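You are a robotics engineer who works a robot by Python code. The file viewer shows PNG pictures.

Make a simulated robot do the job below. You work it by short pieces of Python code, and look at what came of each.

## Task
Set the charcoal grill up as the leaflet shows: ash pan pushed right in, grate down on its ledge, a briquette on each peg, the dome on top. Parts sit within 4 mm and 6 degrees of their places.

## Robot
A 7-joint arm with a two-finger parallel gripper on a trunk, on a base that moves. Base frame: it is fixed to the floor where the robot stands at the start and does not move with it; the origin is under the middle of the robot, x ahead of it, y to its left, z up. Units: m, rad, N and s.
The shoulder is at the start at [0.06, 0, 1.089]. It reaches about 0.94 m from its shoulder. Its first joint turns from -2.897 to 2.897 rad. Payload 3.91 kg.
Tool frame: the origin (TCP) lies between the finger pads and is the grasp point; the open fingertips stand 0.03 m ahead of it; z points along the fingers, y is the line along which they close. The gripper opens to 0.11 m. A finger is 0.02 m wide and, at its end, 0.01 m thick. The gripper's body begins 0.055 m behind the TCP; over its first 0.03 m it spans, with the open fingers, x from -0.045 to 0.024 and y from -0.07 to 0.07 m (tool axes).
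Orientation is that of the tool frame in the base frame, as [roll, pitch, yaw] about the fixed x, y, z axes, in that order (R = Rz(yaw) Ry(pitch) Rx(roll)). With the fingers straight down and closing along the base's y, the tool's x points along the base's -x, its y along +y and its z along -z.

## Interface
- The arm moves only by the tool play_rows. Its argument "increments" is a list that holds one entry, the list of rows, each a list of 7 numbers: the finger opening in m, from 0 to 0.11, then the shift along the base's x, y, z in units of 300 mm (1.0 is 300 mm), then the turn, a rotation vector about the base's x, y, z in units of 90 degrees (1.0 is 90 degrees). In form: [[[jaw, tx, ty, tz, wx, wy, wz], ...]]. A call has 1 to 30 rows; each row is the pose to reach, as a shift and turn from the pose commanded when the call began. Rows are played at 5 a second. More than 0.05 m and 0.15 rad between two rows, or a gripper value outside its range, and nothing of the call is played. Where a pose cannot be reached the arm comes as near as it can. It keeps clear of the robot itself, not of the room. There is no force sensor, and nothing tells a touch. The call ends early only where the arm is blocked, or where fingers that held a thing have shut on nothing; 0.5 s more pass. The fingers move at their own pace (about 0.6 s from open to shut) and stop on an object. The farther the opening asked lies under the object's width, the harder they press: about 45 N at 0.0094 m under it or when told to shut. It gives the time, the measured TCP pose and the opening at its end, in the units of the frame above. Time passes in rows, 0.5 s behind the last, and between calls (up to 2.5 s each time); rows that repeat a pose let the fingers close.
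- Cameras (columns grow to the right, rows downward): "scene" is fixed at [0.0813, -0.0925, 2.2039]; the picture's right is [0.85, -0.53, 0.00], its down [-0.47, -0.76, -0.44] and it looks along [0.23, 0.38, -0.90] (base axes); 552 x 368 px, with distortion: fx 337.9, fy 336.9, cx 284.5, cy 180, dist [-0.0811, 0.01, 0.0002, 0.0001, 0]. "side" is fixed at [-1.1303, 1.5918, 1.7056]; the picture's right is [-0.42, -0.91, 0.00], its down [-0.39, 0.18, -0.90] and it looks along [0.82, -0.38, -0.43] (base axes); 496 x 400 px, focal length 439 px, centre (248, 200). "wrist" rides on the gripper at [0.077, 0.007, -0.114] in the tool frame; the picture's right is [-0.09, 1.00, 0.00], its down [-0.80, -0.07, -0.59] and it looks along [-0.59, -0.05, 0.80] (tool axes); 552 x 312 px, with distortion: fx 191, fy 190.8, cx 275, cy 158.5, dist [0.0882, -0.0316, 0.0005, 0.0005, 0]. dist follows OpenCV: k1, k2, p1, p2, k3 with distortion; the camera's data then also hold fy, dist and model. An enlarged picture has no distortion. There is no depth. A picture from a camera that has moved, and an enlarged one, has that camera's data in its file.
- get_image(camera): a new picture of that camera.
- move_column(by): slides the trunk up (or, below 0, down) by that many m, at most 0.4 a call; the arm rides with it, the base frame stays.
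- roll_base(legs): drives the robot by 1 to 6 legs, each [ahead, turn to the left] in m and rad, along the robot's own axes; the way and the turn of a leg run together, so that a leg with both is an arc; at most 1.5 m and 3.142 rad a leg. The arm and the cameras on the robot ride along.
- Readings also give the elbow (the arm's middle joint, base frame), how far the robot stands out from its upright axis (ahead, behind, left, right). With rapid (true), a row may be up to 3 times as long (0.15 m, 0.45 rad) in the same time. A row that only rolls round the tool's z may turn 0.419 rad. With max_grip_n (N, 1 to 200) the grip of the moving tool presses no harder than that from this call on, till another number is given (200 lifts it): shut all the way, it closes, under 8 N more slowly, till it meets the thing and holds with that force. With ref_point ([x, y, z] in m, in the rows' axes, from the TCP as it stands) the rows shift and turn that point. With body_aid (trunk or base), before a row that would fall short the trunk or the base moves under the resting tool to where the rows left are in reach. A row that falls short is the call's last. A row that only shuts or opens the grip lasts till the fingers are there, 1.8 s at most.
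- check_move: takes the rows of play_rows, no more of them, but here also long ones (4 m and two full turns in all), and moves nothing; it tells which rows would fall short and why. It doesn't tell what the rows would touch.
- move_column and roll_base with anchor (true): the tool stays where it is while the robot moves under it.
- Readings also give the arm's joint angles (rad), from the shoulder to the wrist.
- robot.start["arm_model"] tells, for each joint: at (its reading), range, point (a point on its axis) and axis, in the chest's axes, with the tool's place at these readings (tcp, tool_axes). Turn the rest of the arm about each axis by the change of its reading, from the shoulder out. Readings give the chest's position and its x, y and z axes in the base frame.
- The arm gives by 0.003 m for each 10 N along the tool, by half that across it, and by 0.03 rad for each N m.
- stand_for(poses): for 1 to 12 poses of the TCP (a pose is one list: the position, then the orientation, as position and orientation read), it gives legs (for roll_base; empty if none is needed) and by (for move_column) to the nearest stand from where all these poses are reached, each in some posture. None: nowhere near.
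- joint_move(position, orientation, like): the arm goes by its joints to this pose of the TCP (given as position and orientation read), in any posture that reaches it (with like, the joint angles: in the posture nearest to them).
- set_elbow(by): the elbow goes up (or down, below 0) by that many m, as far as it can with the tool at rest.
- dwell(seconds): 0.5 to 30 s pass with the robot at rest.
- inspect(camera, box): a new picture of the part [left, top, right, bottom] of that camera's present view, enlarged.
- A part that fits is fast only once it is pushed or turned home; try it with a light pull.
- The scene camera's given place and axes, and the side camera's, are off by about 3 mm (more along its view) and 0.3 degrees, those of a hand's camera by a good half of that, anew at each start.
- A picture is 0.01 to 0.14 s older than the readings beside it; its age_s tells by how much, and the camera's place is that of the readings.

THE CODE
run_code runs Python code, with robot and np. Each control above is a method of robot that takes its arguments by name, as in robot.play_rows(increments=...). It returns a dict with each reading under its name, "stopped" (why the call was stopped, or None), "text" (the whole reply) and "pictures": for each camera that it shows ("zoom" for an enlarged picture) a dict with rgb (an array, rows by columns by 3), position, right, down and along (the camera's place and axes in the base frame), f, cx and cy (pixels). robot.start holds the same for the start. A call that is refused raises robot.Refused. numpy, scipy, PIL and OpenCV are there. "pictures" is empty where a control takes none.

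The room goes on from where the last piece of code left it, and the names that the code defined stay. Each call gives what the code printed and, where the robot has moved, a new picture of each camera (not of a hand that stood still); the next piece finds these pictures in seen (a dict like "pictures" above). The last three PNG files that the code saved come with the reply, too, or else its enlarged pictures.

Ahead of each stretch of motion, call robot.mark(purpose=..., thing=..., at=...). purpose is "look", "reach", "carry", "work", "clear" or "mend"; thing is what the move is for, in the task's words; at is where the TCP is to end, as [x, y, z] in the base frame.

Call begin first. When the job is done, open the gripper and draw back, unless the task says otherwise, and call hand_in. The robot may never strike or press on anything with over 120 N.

Request:
begin()

```text
The code runs in /workdir/runs/start0.
clock: 0.0
position: [0.4497, -0.1591, 1.1073]
orientation: [3.139, 0.001, -3.141]
gripper_width: 0.1095
joint angles: [0.281, 0.168, -0.12, 1.936, 0.023, 1.038, -0.41]
elbow: [0.1541, -0.0325, 1.4578]
trunk travel left (down, up): [-0.534, 0.076]
robot x, y, heading: [0.0024, -0.0021, -0.001]
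stands out: [0.504, 0.25, 0.262, 0.258]
chest position: [-0.0004, 0.0004, 1.0891]
chest axes: [[1.0, 0.0, 0.0], [0.0, 1.0, 0.0], [0.0, 0.0, 1.0]]
at 0 s; pictures: scene, wrist, side
```

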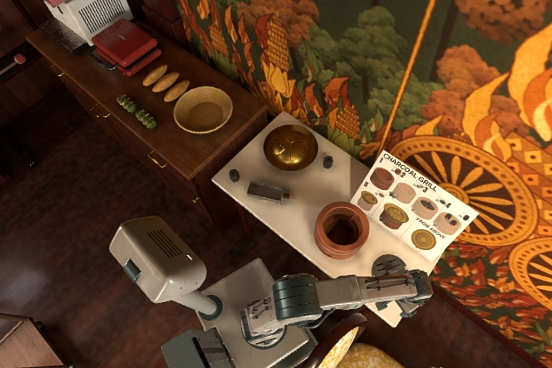

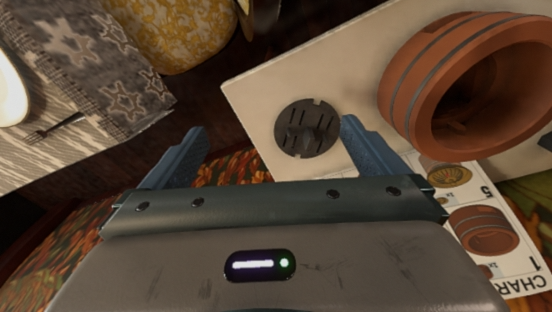

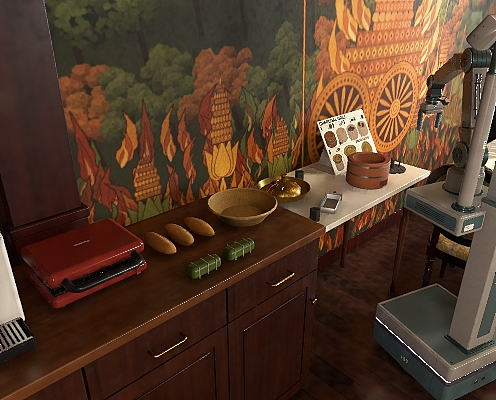

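```python
from PIL import Image
print(robot.start.keys())
print(robot.start['arm_model'])
r=robot.inspect(camera='scene', box=[345,140,485,270])
print(r['text'])
z=r['pictures']['zoom']; print({k:(v if k!='rgb' else v.shape) for k,v in z.items()})
r2=robot.inspect(camera='scene', box=[205,105,345,215])
r3=robot.inspect(camera='scene', box=[300,190,420,300])
```

```text
dict_keys(['stopped', 'text', 'clock', 'position', 'orientation', 'gripper_width', 'joint angles', 'elbow', 'trunk travel left (down, up)', 'robot x, y, heading', 'stands out', 'chest position', 'chest axes', 'pictures', 'arm_model'])
{'at': [0.28065, 0.16773, -0.11973, 1.93609, 0.02286, 1.03899, -0.41033], 'range': [[-2.86234, 2.86234], [-1.46608, 2.05949], [-2.56563, 2.56563], [0.03491, 2.56563], [-2.86234, 2.86234], [-2.00713, 2.00713], [-3.00197, 3.00197]], 'point': [[0.06, 0.0, -0.1599], [0.06, 0.0, 0.0001], [0.0782, -0.0053, 0.1125], [0.1552, -0.0322, 0.3685], [0.2616, -0.0776, 0.3443], [0.4497, -0.1595, 0.2236], [0.4497, -0.1595, 0.1536]], 'axis': [[0.0, 0.0, -1.0], [0.277, 0.9609, 0.0], [0.1603, -0.0463, 0.986], [0.3883, 0.9213, -0.0199], [0.7903, -0.344, -0.5069], [0.399, 0.9169, -0.0001], [0.0, -0.0002, -1.0]], 'slides': [False, False, False, False, False, False, False], 'tcp': [0.4497, -0.1595, 0.0186], 'tool_axes': [[-1.0, 0.0001, 0.0], [0.0001, 1.0, -0.0002], [0.0, -0.0002, -1.0]]}
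2.76 times; it has an f, cx and cy of its own
{'position': array([ 0.0813, -0.0925,  2.2039]), 'right': array([ 0.8499, -0.527 ,  0.    ]), 'down': array([-0.4724, -0.7618, -0.4433]), 'along': array([ 0.2336,  0.3767, -0.8964]), 'f': 932.9, 'cx': -94.6, 'cy': 114.2, 'age_s': 0.116, 'rgb': (372, 552, 3)}
at 0 s; pictures: 002_zoom.png, 003_zoom.png, 004_zoom.png
```

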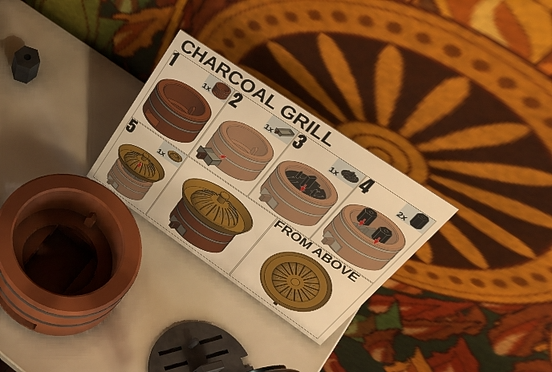

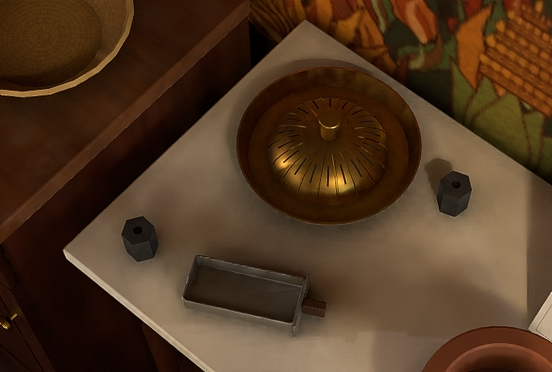

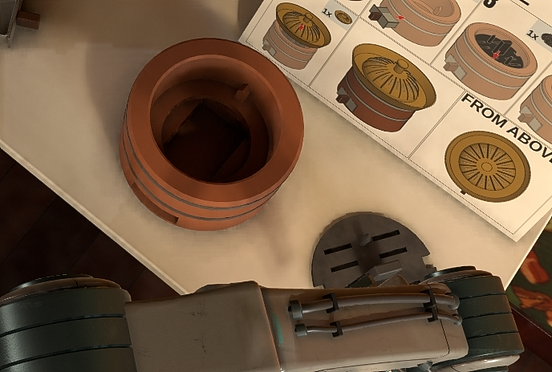

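```python
a=robot.inspect(camera='scene', box=[360,155,425,215])
b=robot.inspect(camera='scene', box=[405,185,470,240])
c=robot.inspect(camera='scene', box=[355,185,445,255])
```

```text
at 0 s; pictures: 005_zoom.png, 006_zoom.png, 007_zoom.png
```

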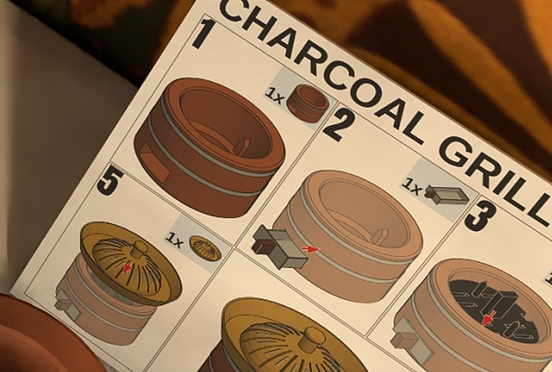

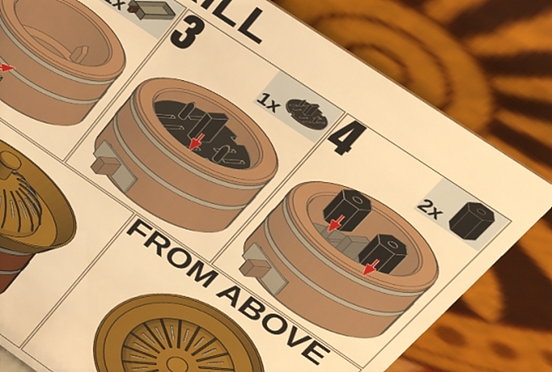

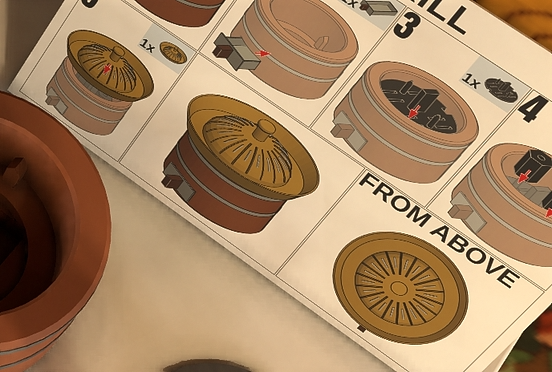

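```python
a=robot.inspect(camera='side', box=[330,135,415,200])
b=robot.inspect(camera='side', box=[255,165,350,230])
c=robot.inspect(camera='wrist', box=[260,85,360,170])
```

```text
at 0 s; pictures: 008_zoom.png, 009_zoom.png, 010_zoom.png
```

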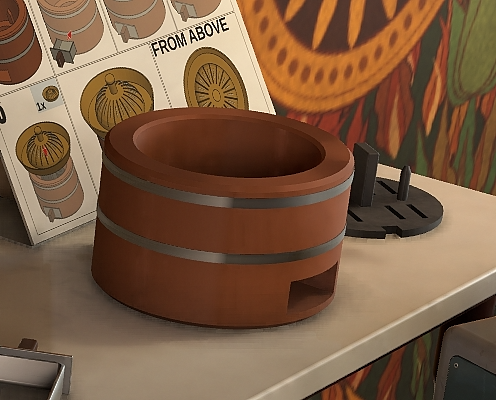

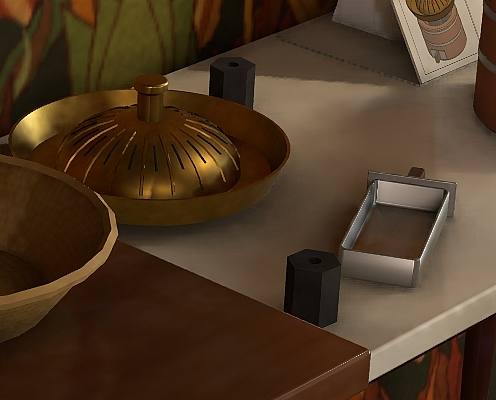

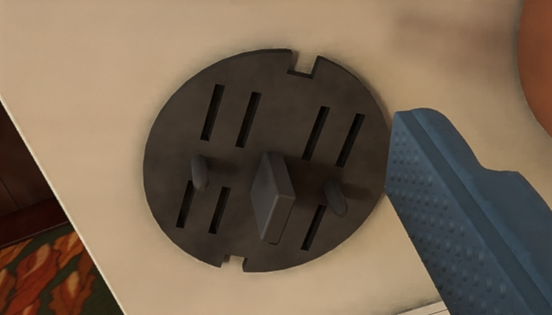

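```python
import cv2
from scipy.spatial.transform import Rotation as Rot
from scipy.optimize import least_squares
np.set_printoptions(precision=4, suppress=True)
def axes(p):
    return np.array([p['right'],p['down'],p['along']],float)
def ray(p,u,v):
    fx=p['f']; fy=p.get('fy',fx)
    if p.get('dist') is not None:
        K=np.array([[fx,0,p['cx']],[0,fy,p['cy']],[0,0,1]])
        x,y=cv2.undistortPoints(np.array([[[u,v]]],float),K,np.array(p['dist'],float))[0,0]
    else:
        x=(u-p['cx'])/fx; y=(v-p['cy'])/fy
    d=axes(p).T@np.array([x,y,1.]); return np.array(p['position'],float), d/np.linalg.norm(d)
def onz(p,u,v,z):
    o,d=ray(p,u,v); return o+d*(z-o[2])/d[2]
def proj(p,P):
    P=np.atleast_2d(P); c=(P-np.array(p['position']))@axes(p).T
    fx=p['f']; fy=p.get('fy',fx)
    if p.get('dist') is not None:
        K=np.array([[fx,0,p['cx']],[0,fy,p['cy']],[0,0,1]])
        return cv2.projectPoints(c,np.zeros(3),np.zeros(3),K,np.array(p['dist'],float))[0][:,0]
    return np.c_[fx*c[:,0]/c[:,2]+p['cx'], fy*c[:,1]/c[:,2]+p['cy']]
def tri(*obs):
    A=np.zeros((3,3));b=np.zeros(3);rs=[]
    for p,u,v in obs:
        o,d=ray(p,u,v); M=np.eye(3)-np.outer(d,d); A+=M;b+=M@o; rs.append((o,M))
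    X=np.linalg.solve(A,b)
    return X,[round(float(np.linalg.norm(M@(X-o))),4) for o,M in rs]
def zoom(cam,box):
    return robot.inspect(camera=cam,box=[float(x) for x in box])['pictures']['zoom']
def show(p,name,s=2,gain=1.0,gamma=1.0,pts=None,lines=None,grid=True):
    im=p['rgb'].astype(float)/255
    im=np.clip((im*gain),0,1)**gamma
    im=(im*255).astype(np.uint8)
    im=cv2.resize(im,None,fx=s,fy=s,interpolation=cv2.INTER_CUBIC)
    h,w=p['rgb'].shape[:2]
    T=lambda q:(int(round(((q[0]+0.5)*s-0.5)*16)),int(round(((q[1]+0.5)*s-0.5)*16)))
    if grid:
        for u in range(0,w,50):
            for v in range(0,h,50):
                cv2.drawMarker(im,(int((u+.5)*s),int((v+.5)*s)),(0,255,255),cv2.MARKER_CROSS,6,1)
            cv2.putText(im,str(u),(int(u*s),12),0,0.4,(0,255,255))
        for v in range(50,h,50): cv2.putText(im,str(v),(2,int(v*s)),0,0.4,(0,255,255))
    if pts is not None:
        for q in proj(p,np.array(pts)): cv2.circle(im,T(q),24,(0,255,0),-1,cv2.LINE_AA,4)
    if lines is not None:
        for L in lines:
            q=proj(p,np.array(L))
            for i in range(len(q)-1): cv2.line(im,T(q[i]),T(q[i+1]),(0,255,0),1,cv2.LINE_AA,4)
    Image.fromarray(im).save(name)
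S0=robot.start['pictures']
for k in S0: print(k,{a:(v if a!='rgb' else v.shape) for a,v in S0[k].items()})
potS=zoom('scene',[296,198,388,262]); potD=zoom('side',[328,137,411,204]); potW=zoom('wrist',[365,0,552,175])
show(potS,'a.png',gamma=0.6);show(potD,'b.png',gamma=0.7);show(potW,'c.png',gamma=0.6)
```

```text
scene {'position': array([ 0.0813, -0.0925,  2.2039]), 'right': array([ 0.8499, -0.527 ,  0.    ]), 'down': array([-0.4724, -0.7618, -0.4433]), 'along': array([ 0.2336,  0.3767, -0.8964]), 'f': 337.9, 'cx': 284.5, 'cy': 180.0, 'fy': 336.9, 'dist': array([-0.0811,  0.01  ,  0.0002,  0.0001,  0.    ]), 'model': 'radial', 'age_s': 0.116, 'rgb': (368, 552, 3)}
wrist {'position': array([ 0.3731, -0.1523,  1.2218]), 'right': array([ 0.0877,  0.9961, -0.0008]), 'down': array([ 0.8002, -0.0699,  0.5957]), 'along': array([ 0.5934, -0.0529, -0.8032]), 'f': 191.0, 'cx': 275.0, 'cy': 158.5, 'fy': 190.8, 'dist': array([ 0.0882, -0.0316,  0.0005,  0.0005,  0.    ]), 'model': 'radial', 'age_s': 0.047, 'rgb': (312, 552, 3)}
side {'position': array([-1.1303,  1.5918,  1.7056]), 'right': array([-0.4249, -0.9052,  0.    ]), 'down': array([-0.3863,  0.1813, -0.9044]), 'along': array([ 0.8187, -0.3843, -0.4268]), 'f': 439.3, 'cx': 248.0, 'cy': 200.0, 'age_s': 0.111, 'rgb': (400, 496, 3)}
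at 0 s; pictures: a.png, b.png, c.png
```

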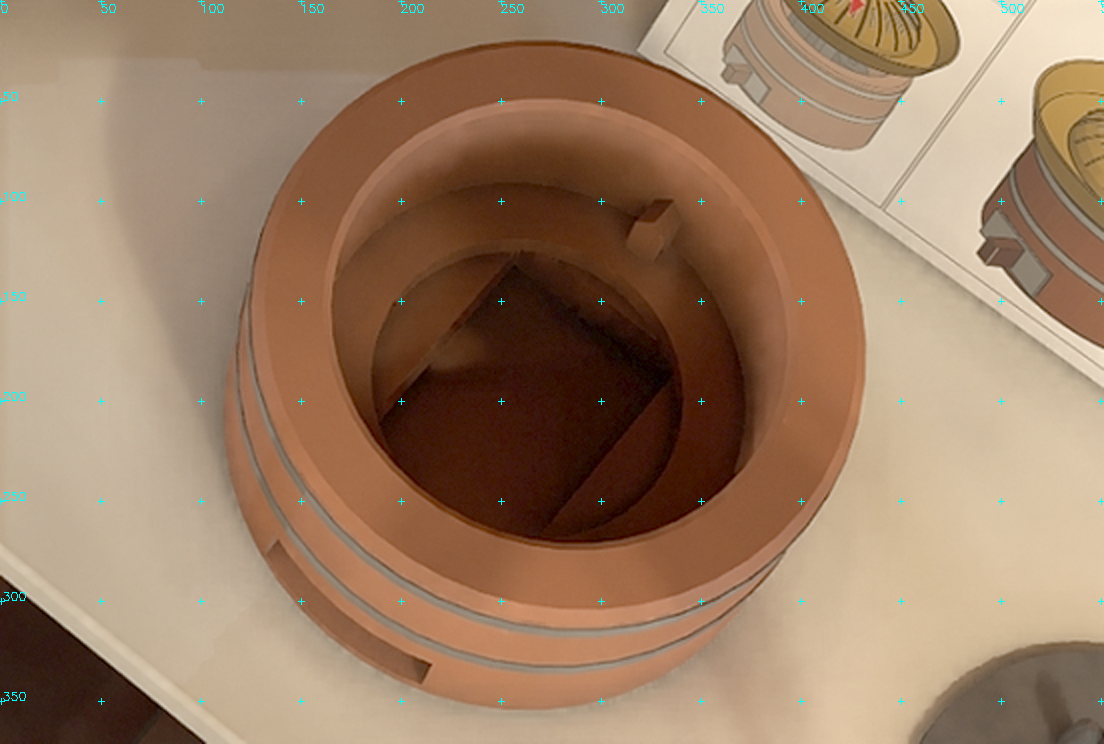

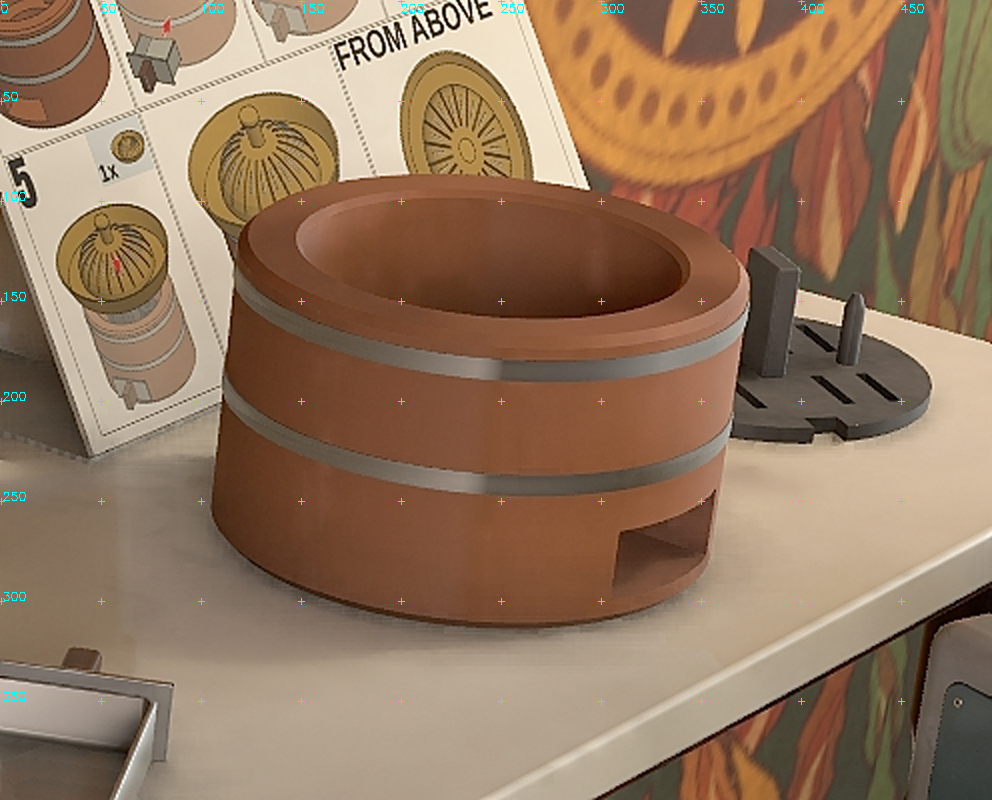

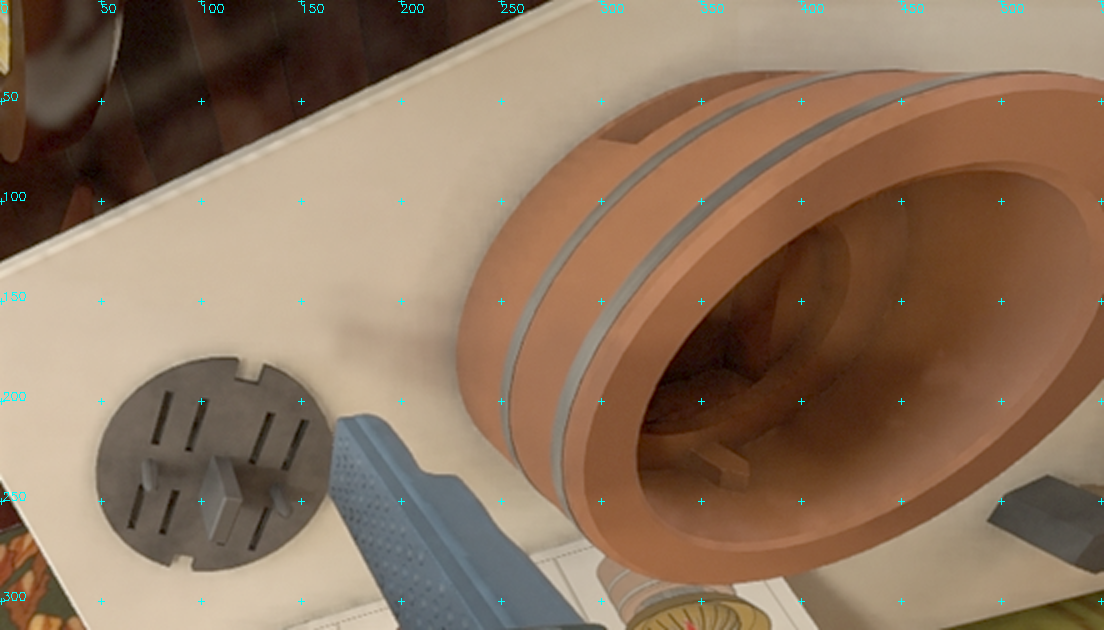

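```python
panS=zoom('scene',[207,155,299,217]); panD=zoom('side',[285,170,367,236]); domS=zoom('scene',[252,113,344,175])
show(panS,'a.png',gamma=0.6);show(panD,'b.png',gamma=0.7);show(domS,'c.png',gamma=0.6)
```

```text
at 0 s; pictures: a.png, b.png, c.png
```

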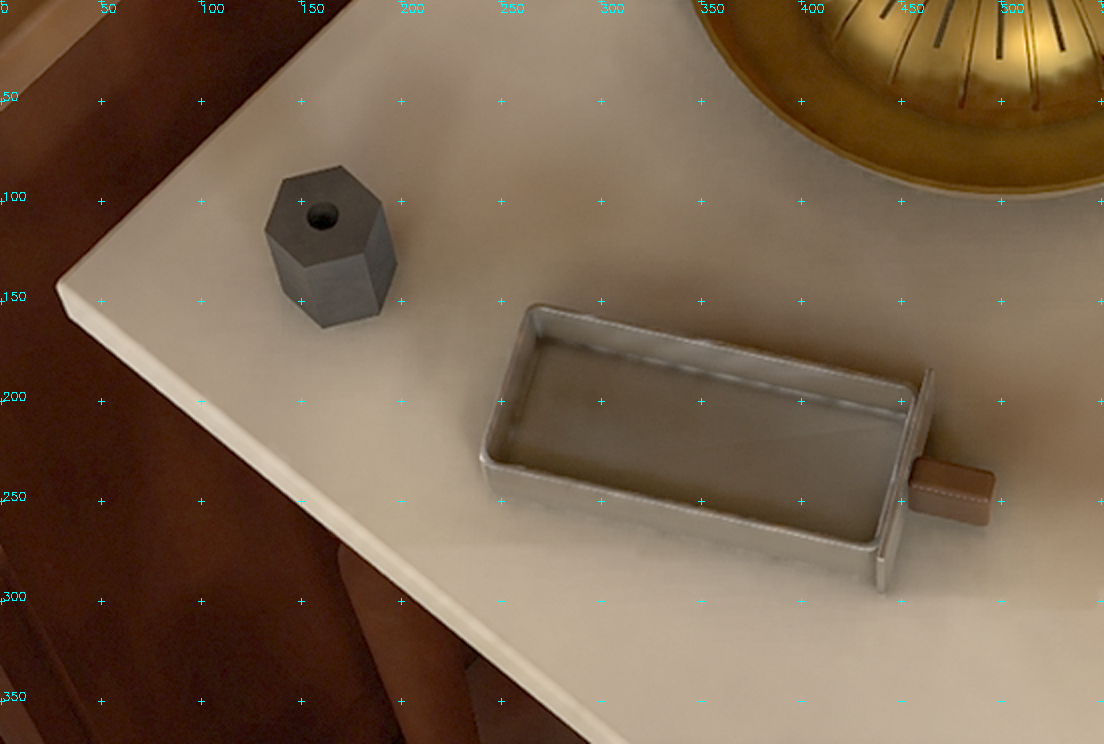

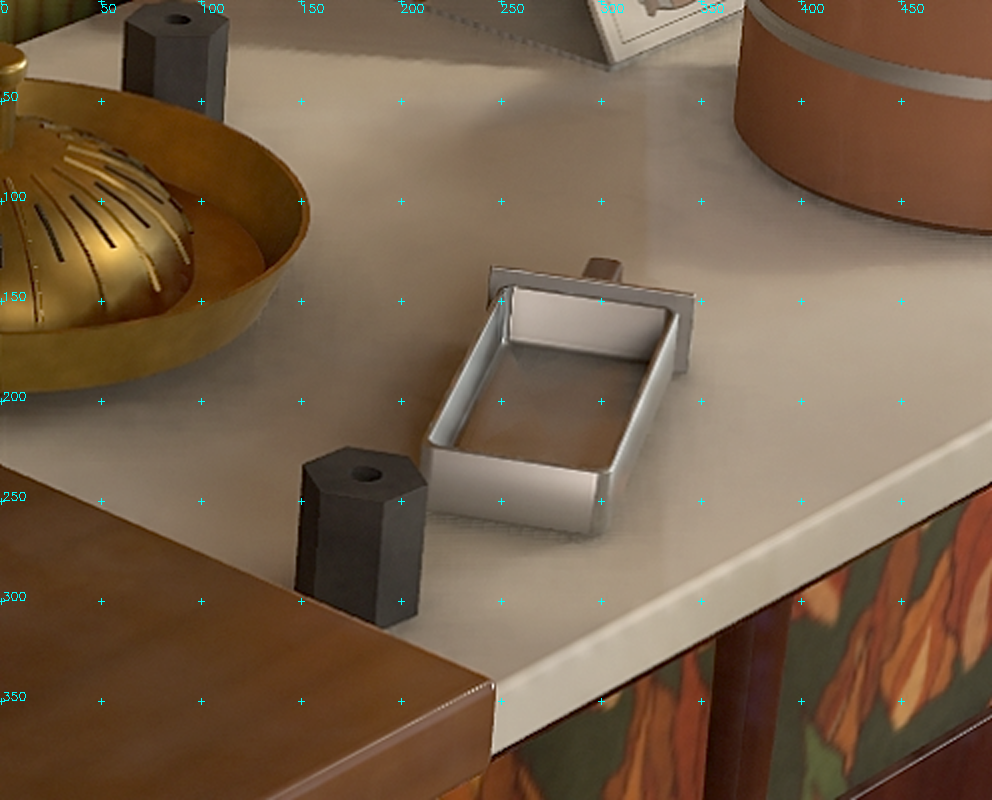

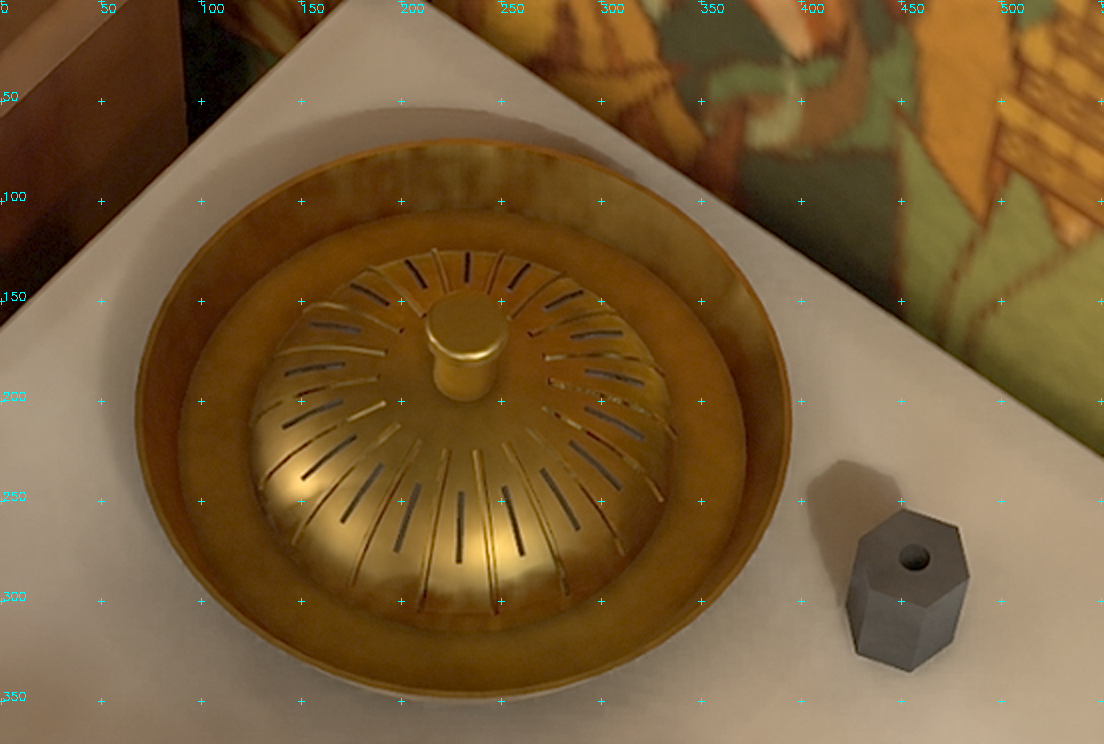

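```python
def h(p,u,v,s=2): return (p,(u+0.5)/s-0.5,(v+0.5)/s-0.5)
domD=zoom('side',[247,153,329,219])
show(domD,'a.png',gamma=0.7)
grS=zoom('scene',[350,240,442,302]); show(grS,'b.png',gamma=0.6)
grW=zoom('wrist',[262,92,354,164]); show(grW,'c.png',gamma=0.6)
print('briq1 top',tri(h(panS,323,215),h(panD,366,473)))
print('briq2 top',tri(h(domS,914,557),h(panD,179,19)))
print('plate top far',tri(h(panS,929,369),h(panD,491,267)))
print('plate top near',tri(h(panS,879,559),h(panD,695,294)))
print('plate bot near',tri(h(panS,880,592),h(panD,687,373)))
print('slot tl',tri(h(potS,279,540),h(potD,620,532)))
print('slot tr',tri(h(potS,432,662),h(potD,716,490)))
print('slot tr w',tri(h(potS,432,662),h(potD,716,490),h(potW,636,143)))
print('slot bl',tri(h(potS,267,557),h(potD,612,593)))
print('slot br',tri(h(potS,421,683),h(potD,709,553),h(potW,598,138)))
```

```text
briq1 top (array([0.258 , 0.6204, 0.8728]), [0.0048, 0.0048])
briq2 top (array([0.6574, 0.4548, 0.8729]), [0.0048, 0.0048])
plate top far (array([0.4215, 0.4549, 0.8538]), [0.005, 0.005])
plate top near (array([0.3657, 0.3991, 0.8547]), [0.0049, 0.0049])
plate bot near (array([0.3658, 0.3994, 0.8213]), [0.0045, 0.0045])
slot tl (array([0.3974, 0.1517, 0.8624]), [0.0055, 0.0055])
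slot tr (array([0.4167, 0.0863, 0.8632]), [0.0038, 0.0038])
slot tr w (array([0.42  , 0.0846, 0.8611]), [0.0056, 0.0031, 0.0034])
slot bl (array([0.396 , 0.1532, 0.836 ]), [0.0051, 0.0051])
slot br (array([0.4197, 0.0841, 0.8325]), [0.0059, 0.0028, 0.0039])
at 0 s; pictures: a.png, b.png, c.png
```

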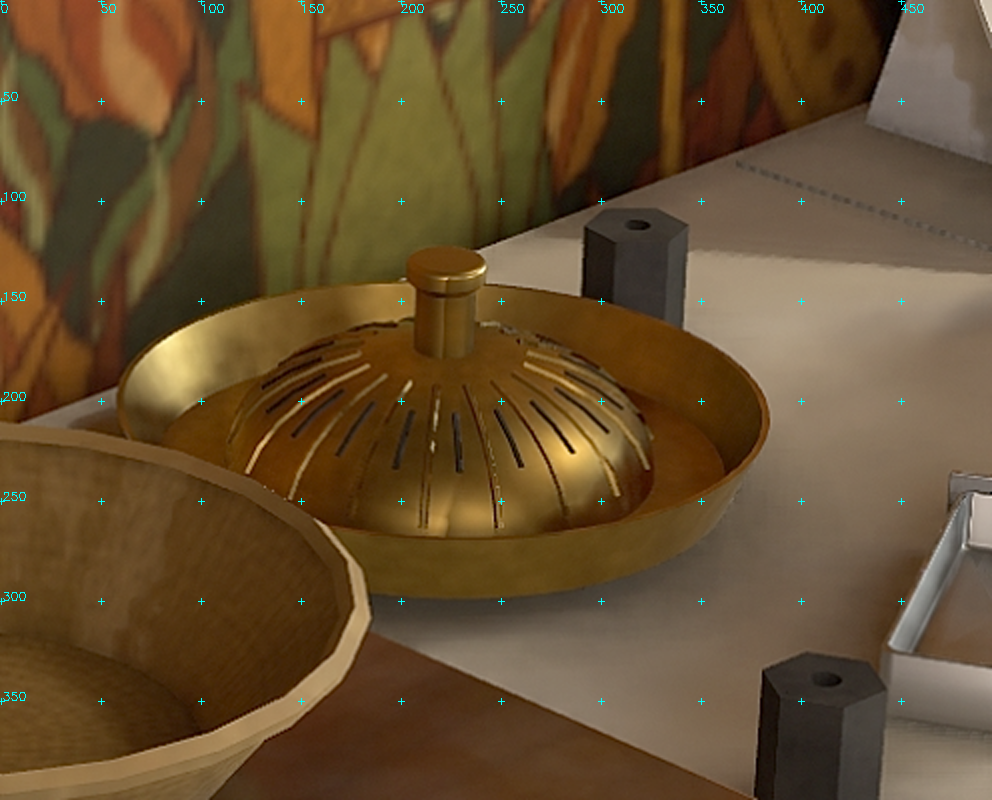

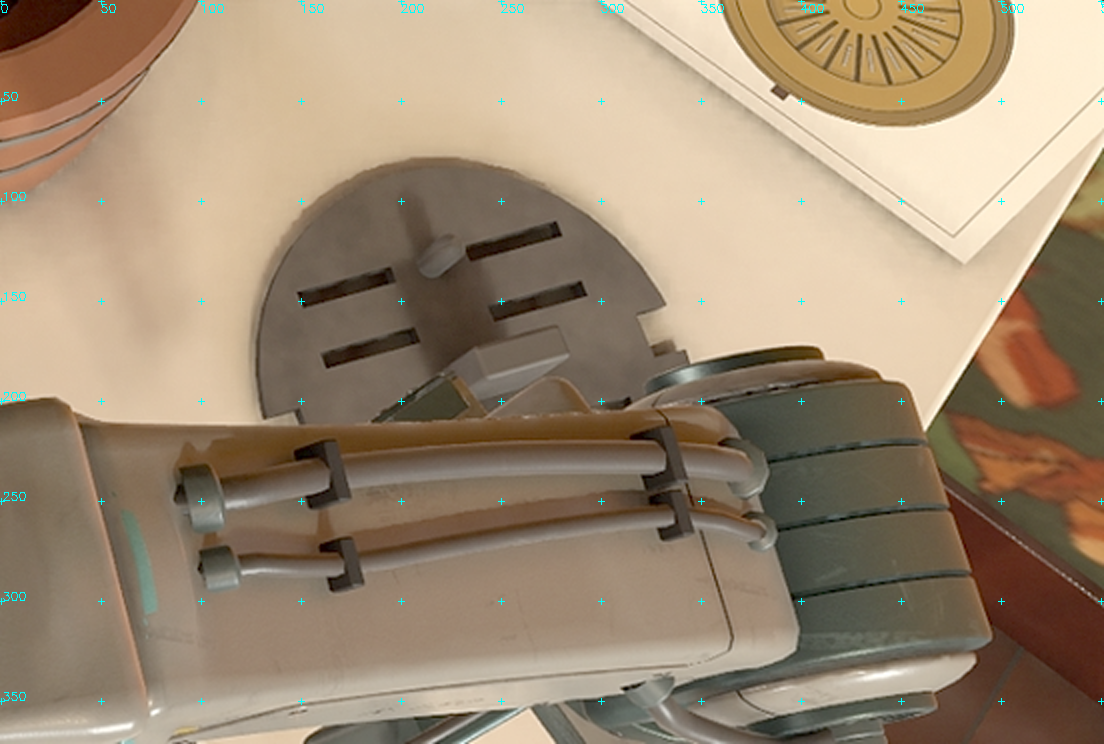

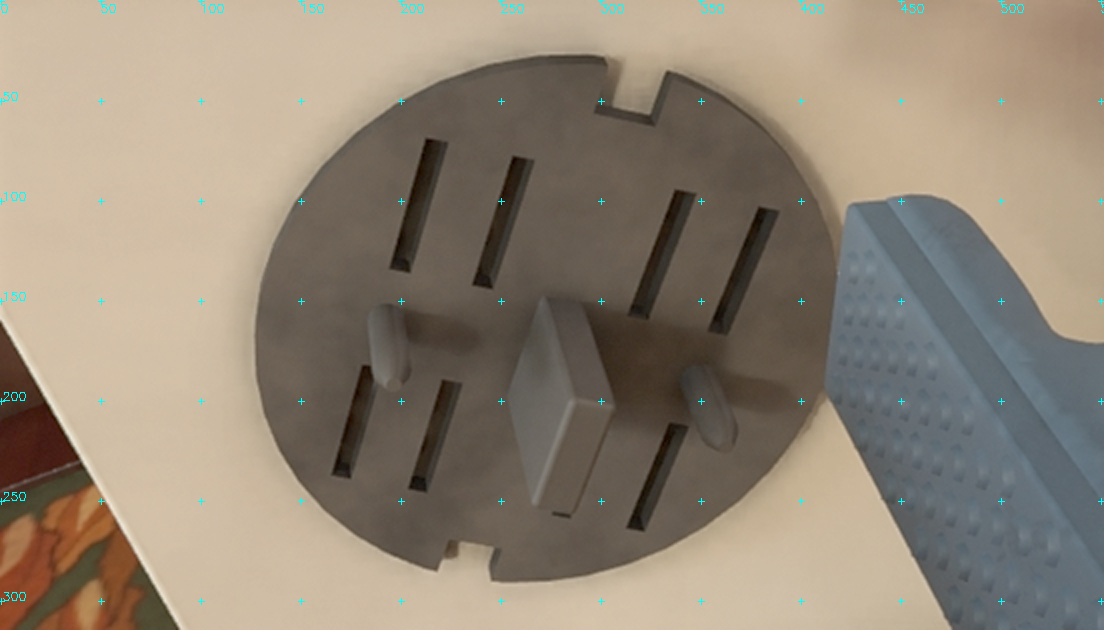

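```python
robD=zoom('side',[296,150,496,400]); robS=zoom('scene',[100,170,440,368]); gripD=zoom('side',[395,60,477,140])
show(robD,'a.png',gamma=0.6);show(robS,'b.png',gamma=0.6);show(gripD,'c.png',gamma=0.7)
print('knob',tri(h(domS,467,323),h(domD,446,263)))
sc=S0['scene']
for n,uv in dict(fl=(211,179),bl=(283,111),fr=(395,327),br=(447,250)).items(): print(n,onz(sc,*uv,0.82))
```

```text
knob (array([0.552 , 0.6093, 0.9199]), [0.0052, 0.0052])
fl [0.1577 0.6714 0.82  ]
bl [0.6431 0.828  0.82  ]
fr [ 0.4697 -0.2701  0.82  ]
br [ 0.8514 -0.1545  0.82  ]
at 0 s; pictures: a.png, b.png, c.png
```

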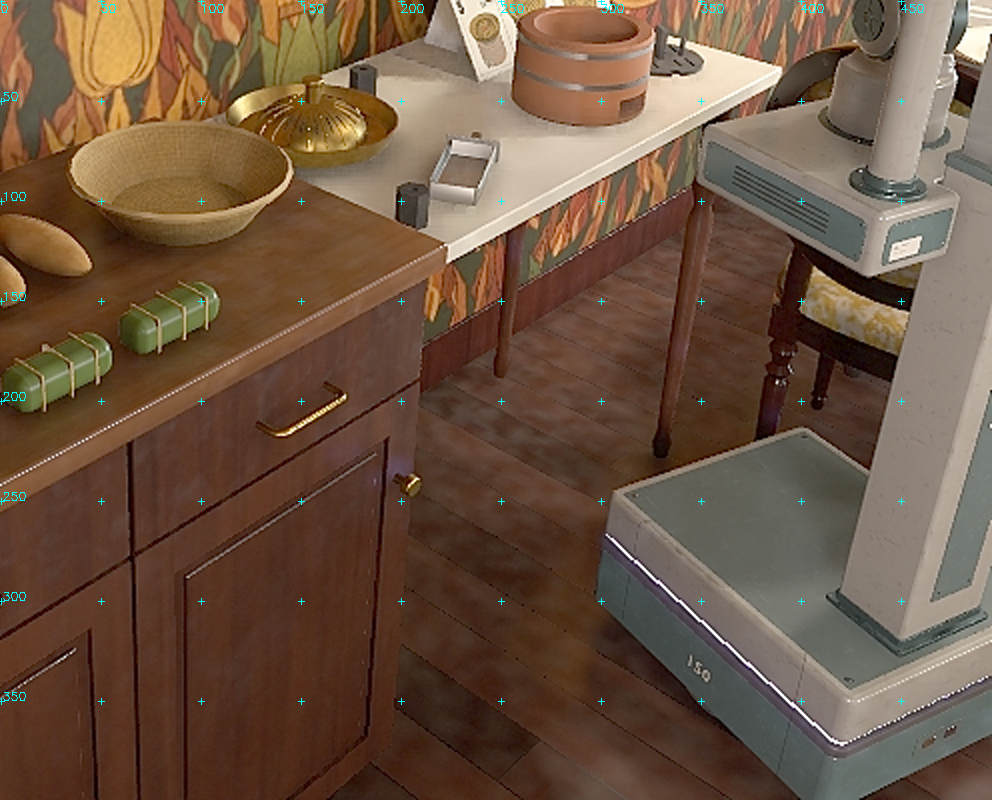

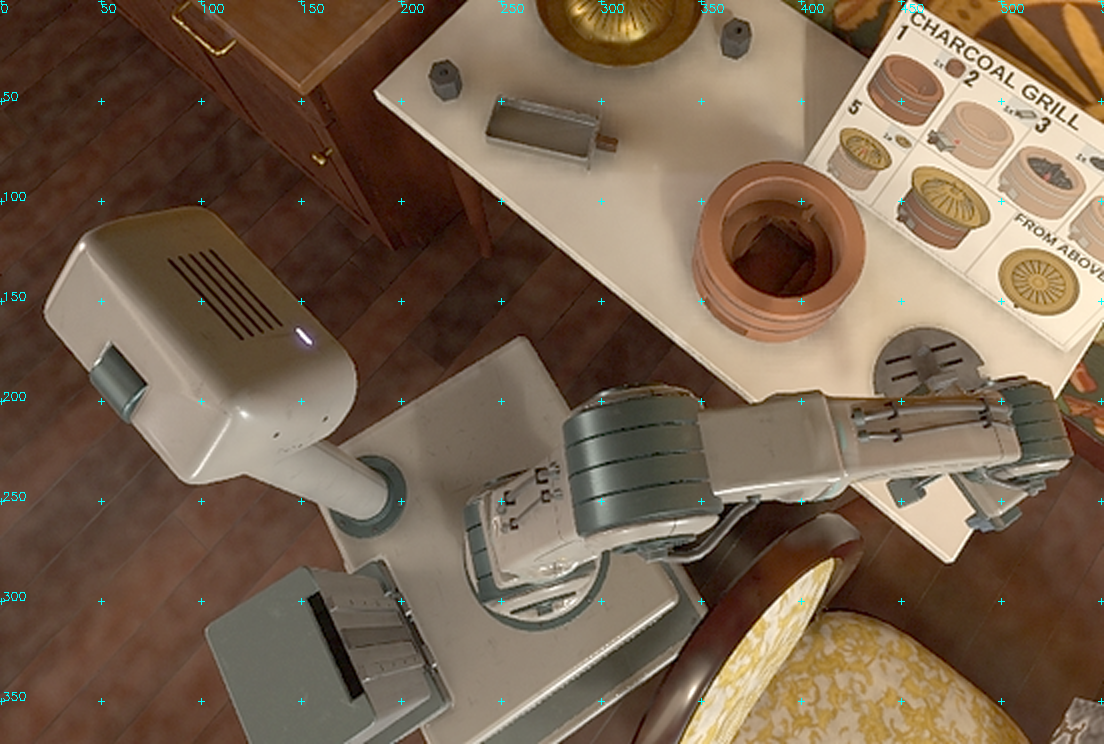

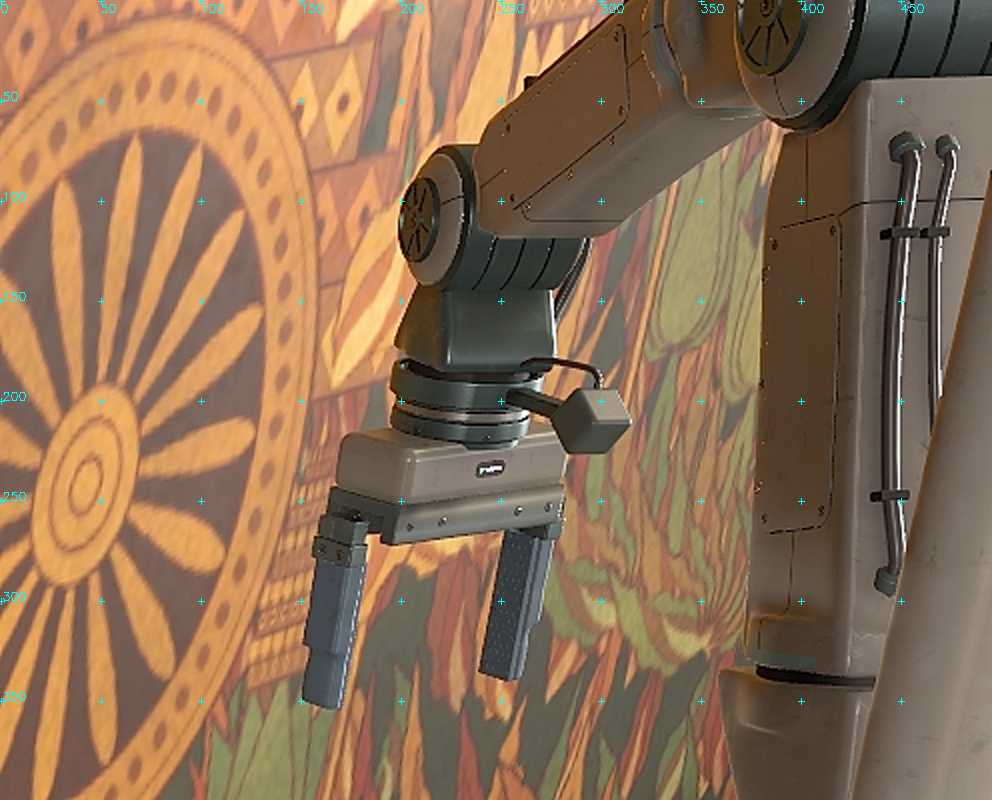

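```python
import time
for n,p in dict(potS=potS,potD=potD,potW=potW,grW=grW,panS=panS,panD=panD).items(): print(n,{k:(v if k!='rgb' else v.shape) for k,v in p.items() if k in('f','cx','cy','rgb')})
t=time.time(); z=zoom('wrist',[0,0,184,104]); print(time.time()-t, z['f'],z['cx'],z['cy'],z['position'],z['along'])
# platform, chair, head
print('plat FL',tri(h(robS,521,338),h(robD,706,126)))
print('plat FR',onz(*h(robS,676,600),0.88))
print('base FL',onz(*h(robD,612,492),0.3),onz(*h(robD,806,428),0.3),onz(*h(robD,848,700),0.3))
print('table leg',onz(*h(robD,661,455),0.0),onz(*h(robS,487,255),0.0))
print('cab corner',tri(h(robS,303,92),h(robD,446,244)))
```

```text
potS {'f': 1926.8, 'cx': -55.6, 'cy': -102.9, 'rgb': (372, 552, 3)}
potD {'f': 2622.8, 'cx': -477.4, 'cy': 376.1, 'rgb': (400, 496, 3)}
potW {'f': 343.3, 'cx': 50.0, 'cy': 285.2, 'rgb': (315, 552, 3)}
grW {'f': 841.1, 'cx': 133.1, 'cy': 290.1, 'rgb': (315, 552, 3)}
panS {'f': 2013.4, 'cx': 465.0, 'cy': 149.9, 'rgb': (372, 552, 3)}
panD {'f': 2657.4, 'cx': -223.8, 'cy': 181.9, 'rgb': (400, 496, 3)}
0.8383383750915527 558.5 805.4 465.0 [ 0.3731 -0.1523  1.2218] [ 0.5934 -0.0529 -0.8032]
plat FL (array([0.1597, 0.2172, 0.9288]), [0.0052, 0.0052])
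plat FR [ 0.1599 -0.1269  0.88  ]
base FL [0.1934 0.2576 0.3   ] [ 0.188  -0.1467  0.3   ] [-0.2689  0.261   0.3   ]
table leg [ 0.525  -0.1902  0.    ] [0.2371 0.6334 0.    ]
cab corner (array([0.0765, 0.6897, 0.8936]), [0.0094, 0.0094])
at 0 s; pictures: 023_zoom.png
```

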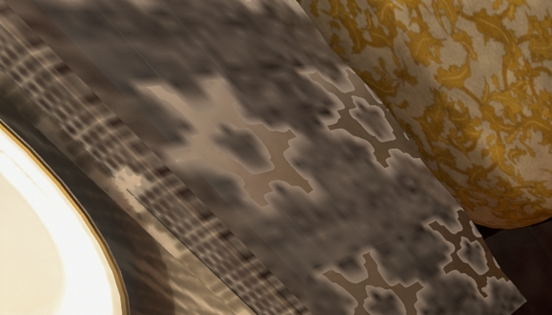

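```python
def ortho(A):
    U,_,V=np.linalg.svd(A); return U@V
SZ={'scene':(552,368),'side':(496,400),'wrist':(552,312)}
def mosaic(cam,reg,k=6,F=None,r=None):
    W,H=SZ[cam]; w,hh=W/k,H/k
    l,t,rr,b=reg
    nx=max(1,int(np.ceil((rr-l-w)/(w*0.93)-1e-6))+1); ny=max(1,int(np.ceil((b-t-hh)/(hh*0.93)-1e-6))+1)
    xs=np.linspace(l,rr-w,nx) if nx>1 else [(l+rr-w)/2]; ys=np.linspace(t,b-hh,ny) if ny>1 else [(t+b-hh)/2]
    T=[]
    for y in ys:
        for x in xs:
            x=min(max(x,0),W-w); y=min(max(y,0),H-hh)
            T.append(zoom(cam,[x,y,x+w,y+hh]))
    F=F or float(np.median([p['f'] for p in T]))
    x0=min(-p['cx']/p['f'] for p in T); x1=max((p['rgb'].shape[1]-p['cx'])/p['f'] for p in T)
    y0=min(-p['cy']/p['f'] for p in T); y1=max((p['rgb'].shape[0]-p['cy'])/p['f'] for p in T)
    Wm,Hm=int((x1-x0)*F),int((y1-y0)*F); cx=-x0*F-0.5; cy=-y0*F-0.5
    acc=np.zeros((Hm,Wm,3),np.float32); wt=np.zeros((Hm,Wm),np.float32)
    for p in T:
        s=F/p['f']; M=np.array([[s,0,cx-s*(p['cx']-0.5)],[0,s,cy-s*(p['cy']-0.5)]])
        a,bb=p['rgb'].shape[:2]
        m=np.outer(np.minimum(np.minimum(np.arange(a),np.arange(a)[::-1]),15),np.minimum(np.minimum(np.arange(bb),np.arange(bb)[::-1]),15)).astype(np.float32)
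        mw=cv2.warpAffine(m,M,(Wm,Hm)); acc+=cv2.warpAffine(p['rgb'].astype(np.float32),M,(Wm,Hm),flags=cv2.INTER_CUBIC,borderMode=cv2.BORDER_REPLICATE)*mw[...,None]; wt+=mw
    rgb=np.clip(acc/np.maximum(wt,1e-3)[...,None],0,255).astype(np.uint8)
    A=ortho(axes(T[0]))
    m=dict(rgb=rgb,f=F,cx=cx,cy=cy,position=np.array(T[0]['position']),right=A[0],down=A[1],along=A[2],cam=cam,pos0=np.array(T[0]['position']),A0=A)
    if r is not None:
        m['tcp']=np.array(r['position']); m['Rt']=Rot.from_euler('xyz',r['orientation']).as_matrix()
    return m
def view(m,name,box=None,at=None,half=None,s=None,gamma=0.7,gain=1.0,pts=None,lines=None,px=None):
    H,W=m['rgb'].shape[:2]
    if at is not None:
        c=proj(m,np.array(at,float))[0]; d=(np.array(at)-m['position'])@m['along']; hw=half*m['f']/d
        box=[c[0]-hw,c[1]-hw*0.75,c[0]+hw,c[1]+hw*0.75]
    if box is None: box=[0,0,W,H]
    l,t,r,b=[int(x) for x in box]; l=max(l,0);t=max(t,0);r=min(r,W);b=min(b,H)
    s=s or min(1100/(r-l),850/(b-t))
    M=np.array([[s,0,-l*s],[0,s,-t*s]],float)
    src=m['rgb'] if s>=1 else cv2.GaussianBlur(m['rgb'],(0,0),0.4/s)
    im=cv2.warpAffine(src,M,(int((r-l)*s),int((b-t)*s)),flags=cv2.INTER_CUBIC)
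    im=(np.clip(im/255*gain,0,1)**gamma*255).astype(np.uint8)
    T=lambda q:(int(round(np.clip((q[0]-l)*s,-1e5,1e5)*16)),int(round(np.clip((q[1]-t)*s,-1e5,1e5)*16)))
    if lines is not None:
        for L in lines:
            q=proj(m,np.array(L))
            for i in range(len(q)-1): cv2.line(im,T(q[i]),T(q[i+1]),(0,255,0),1,cv2.LINE_AA,4)
    if pts is not None:
        for q in proj(m,np.array(pts)): cv2.circle(im,T(q),32,(0,255,255),-1,cv2.LINE_AA,4)
    if px is not None:
        for q in px: cv2.circle(im,T(q),20,(255,0,255),-1,cv2.LINE_AA,4)
    Image.fromarray(im).save(name)
    return lambda u,v:(m,u/s+l,v/s+t)
t=time.time()
mS0=mosaic('scene',[205,105,482,335],6,r=robot.start)
mD0=mosaic('side',[250,75,470,235],6,r=robot.start)
mW0=mosaic('wrist',[130,0,552,312],4,r=robot.start)
print(time.time()-t,mS0['rgb'].shape,mD0['rgb'].shape,mW0['rgb'].shape)
vS=view(mS0,'a.png');vD=view(mD0,'b.png');vW=view(mW0,'c.png')
```

```text
28.050837755203247 (1410, 1688, 3) (959, 1319, 3) (1273, 1712, 3)
at 0 s; pictures: a.png, b.png, c.png
```

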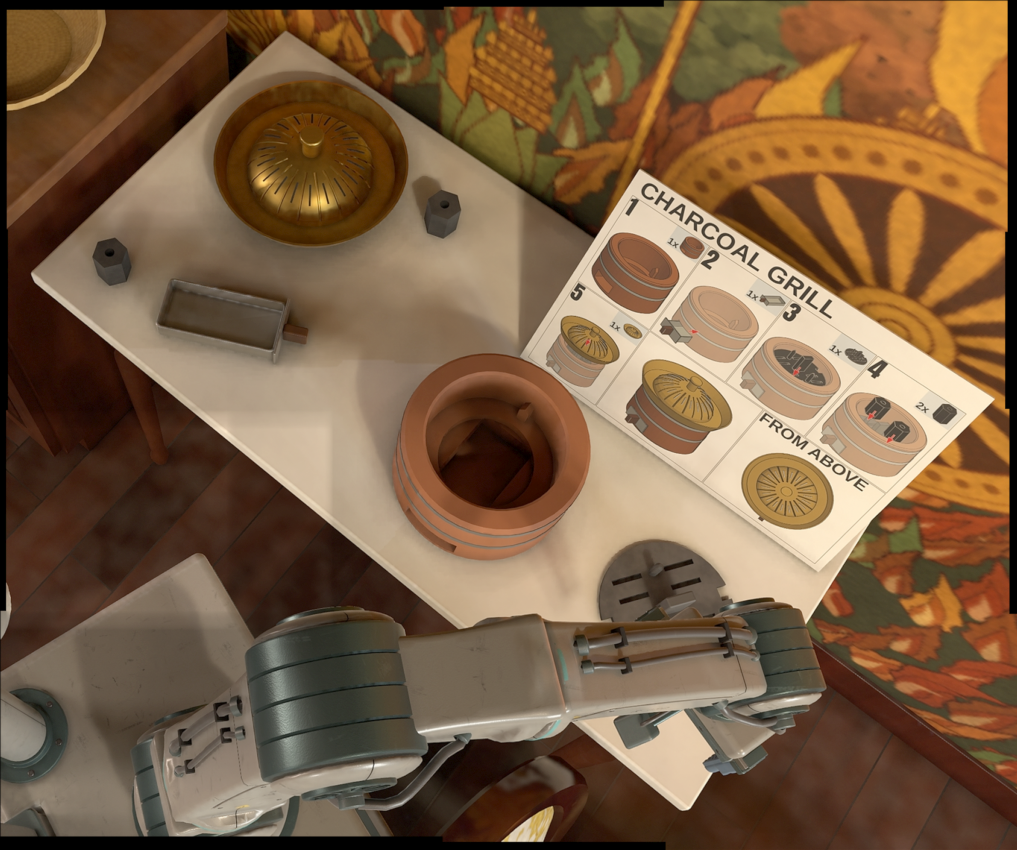

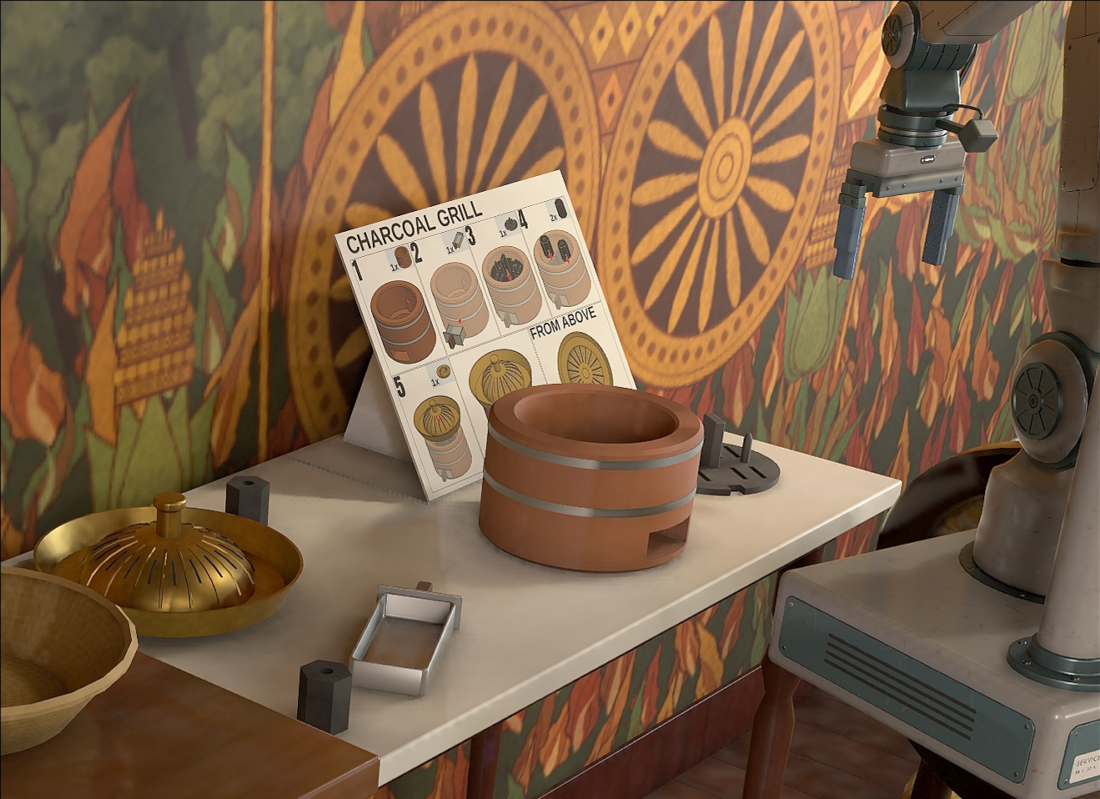

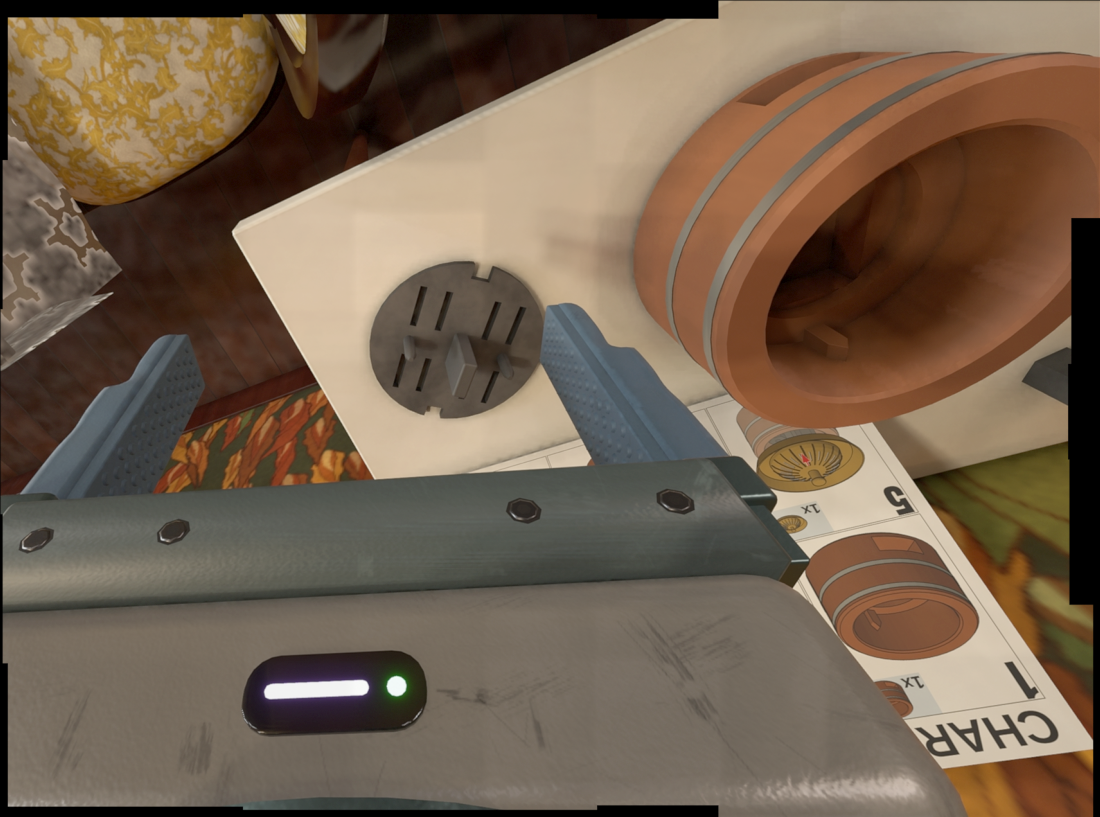

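```python
def fingers(tcp,Rt,w):
    L=[]
    for sg in(-1,1):
        y0,y1=sg*w/2,sg*(w/2+0.01)
        L.append([[.01,y0,.03],[-.01,y0,.03],[-.01,y1,.03],[.01,y1,.03],[.01,y0,.03]])
        L.append([[.01,y0,.03],[.01,y0,-.03]]);L.append([[-.01,y0,.03],[-.01,y0,-.03]])
    return [np.array(l)@Rt.T+tcp for l in L]
FL=fingers(mW0['tcp'],mW0['Rt'],0.1095)
v1=view(mD0,'a.png',at=mW0['tcp']+[0,0,0.03],half=0.11,lines=FL)
v2=view(mW0,'b.png',box=[0,350,1300,950],lines=FL)
v3=view(mS0,'c.png',at=mW0['tcp']+[0,0,0.05],half=0.13,lines=FL)
```

```text
at 0 s; pictures: a.png, b.png, c.png
```

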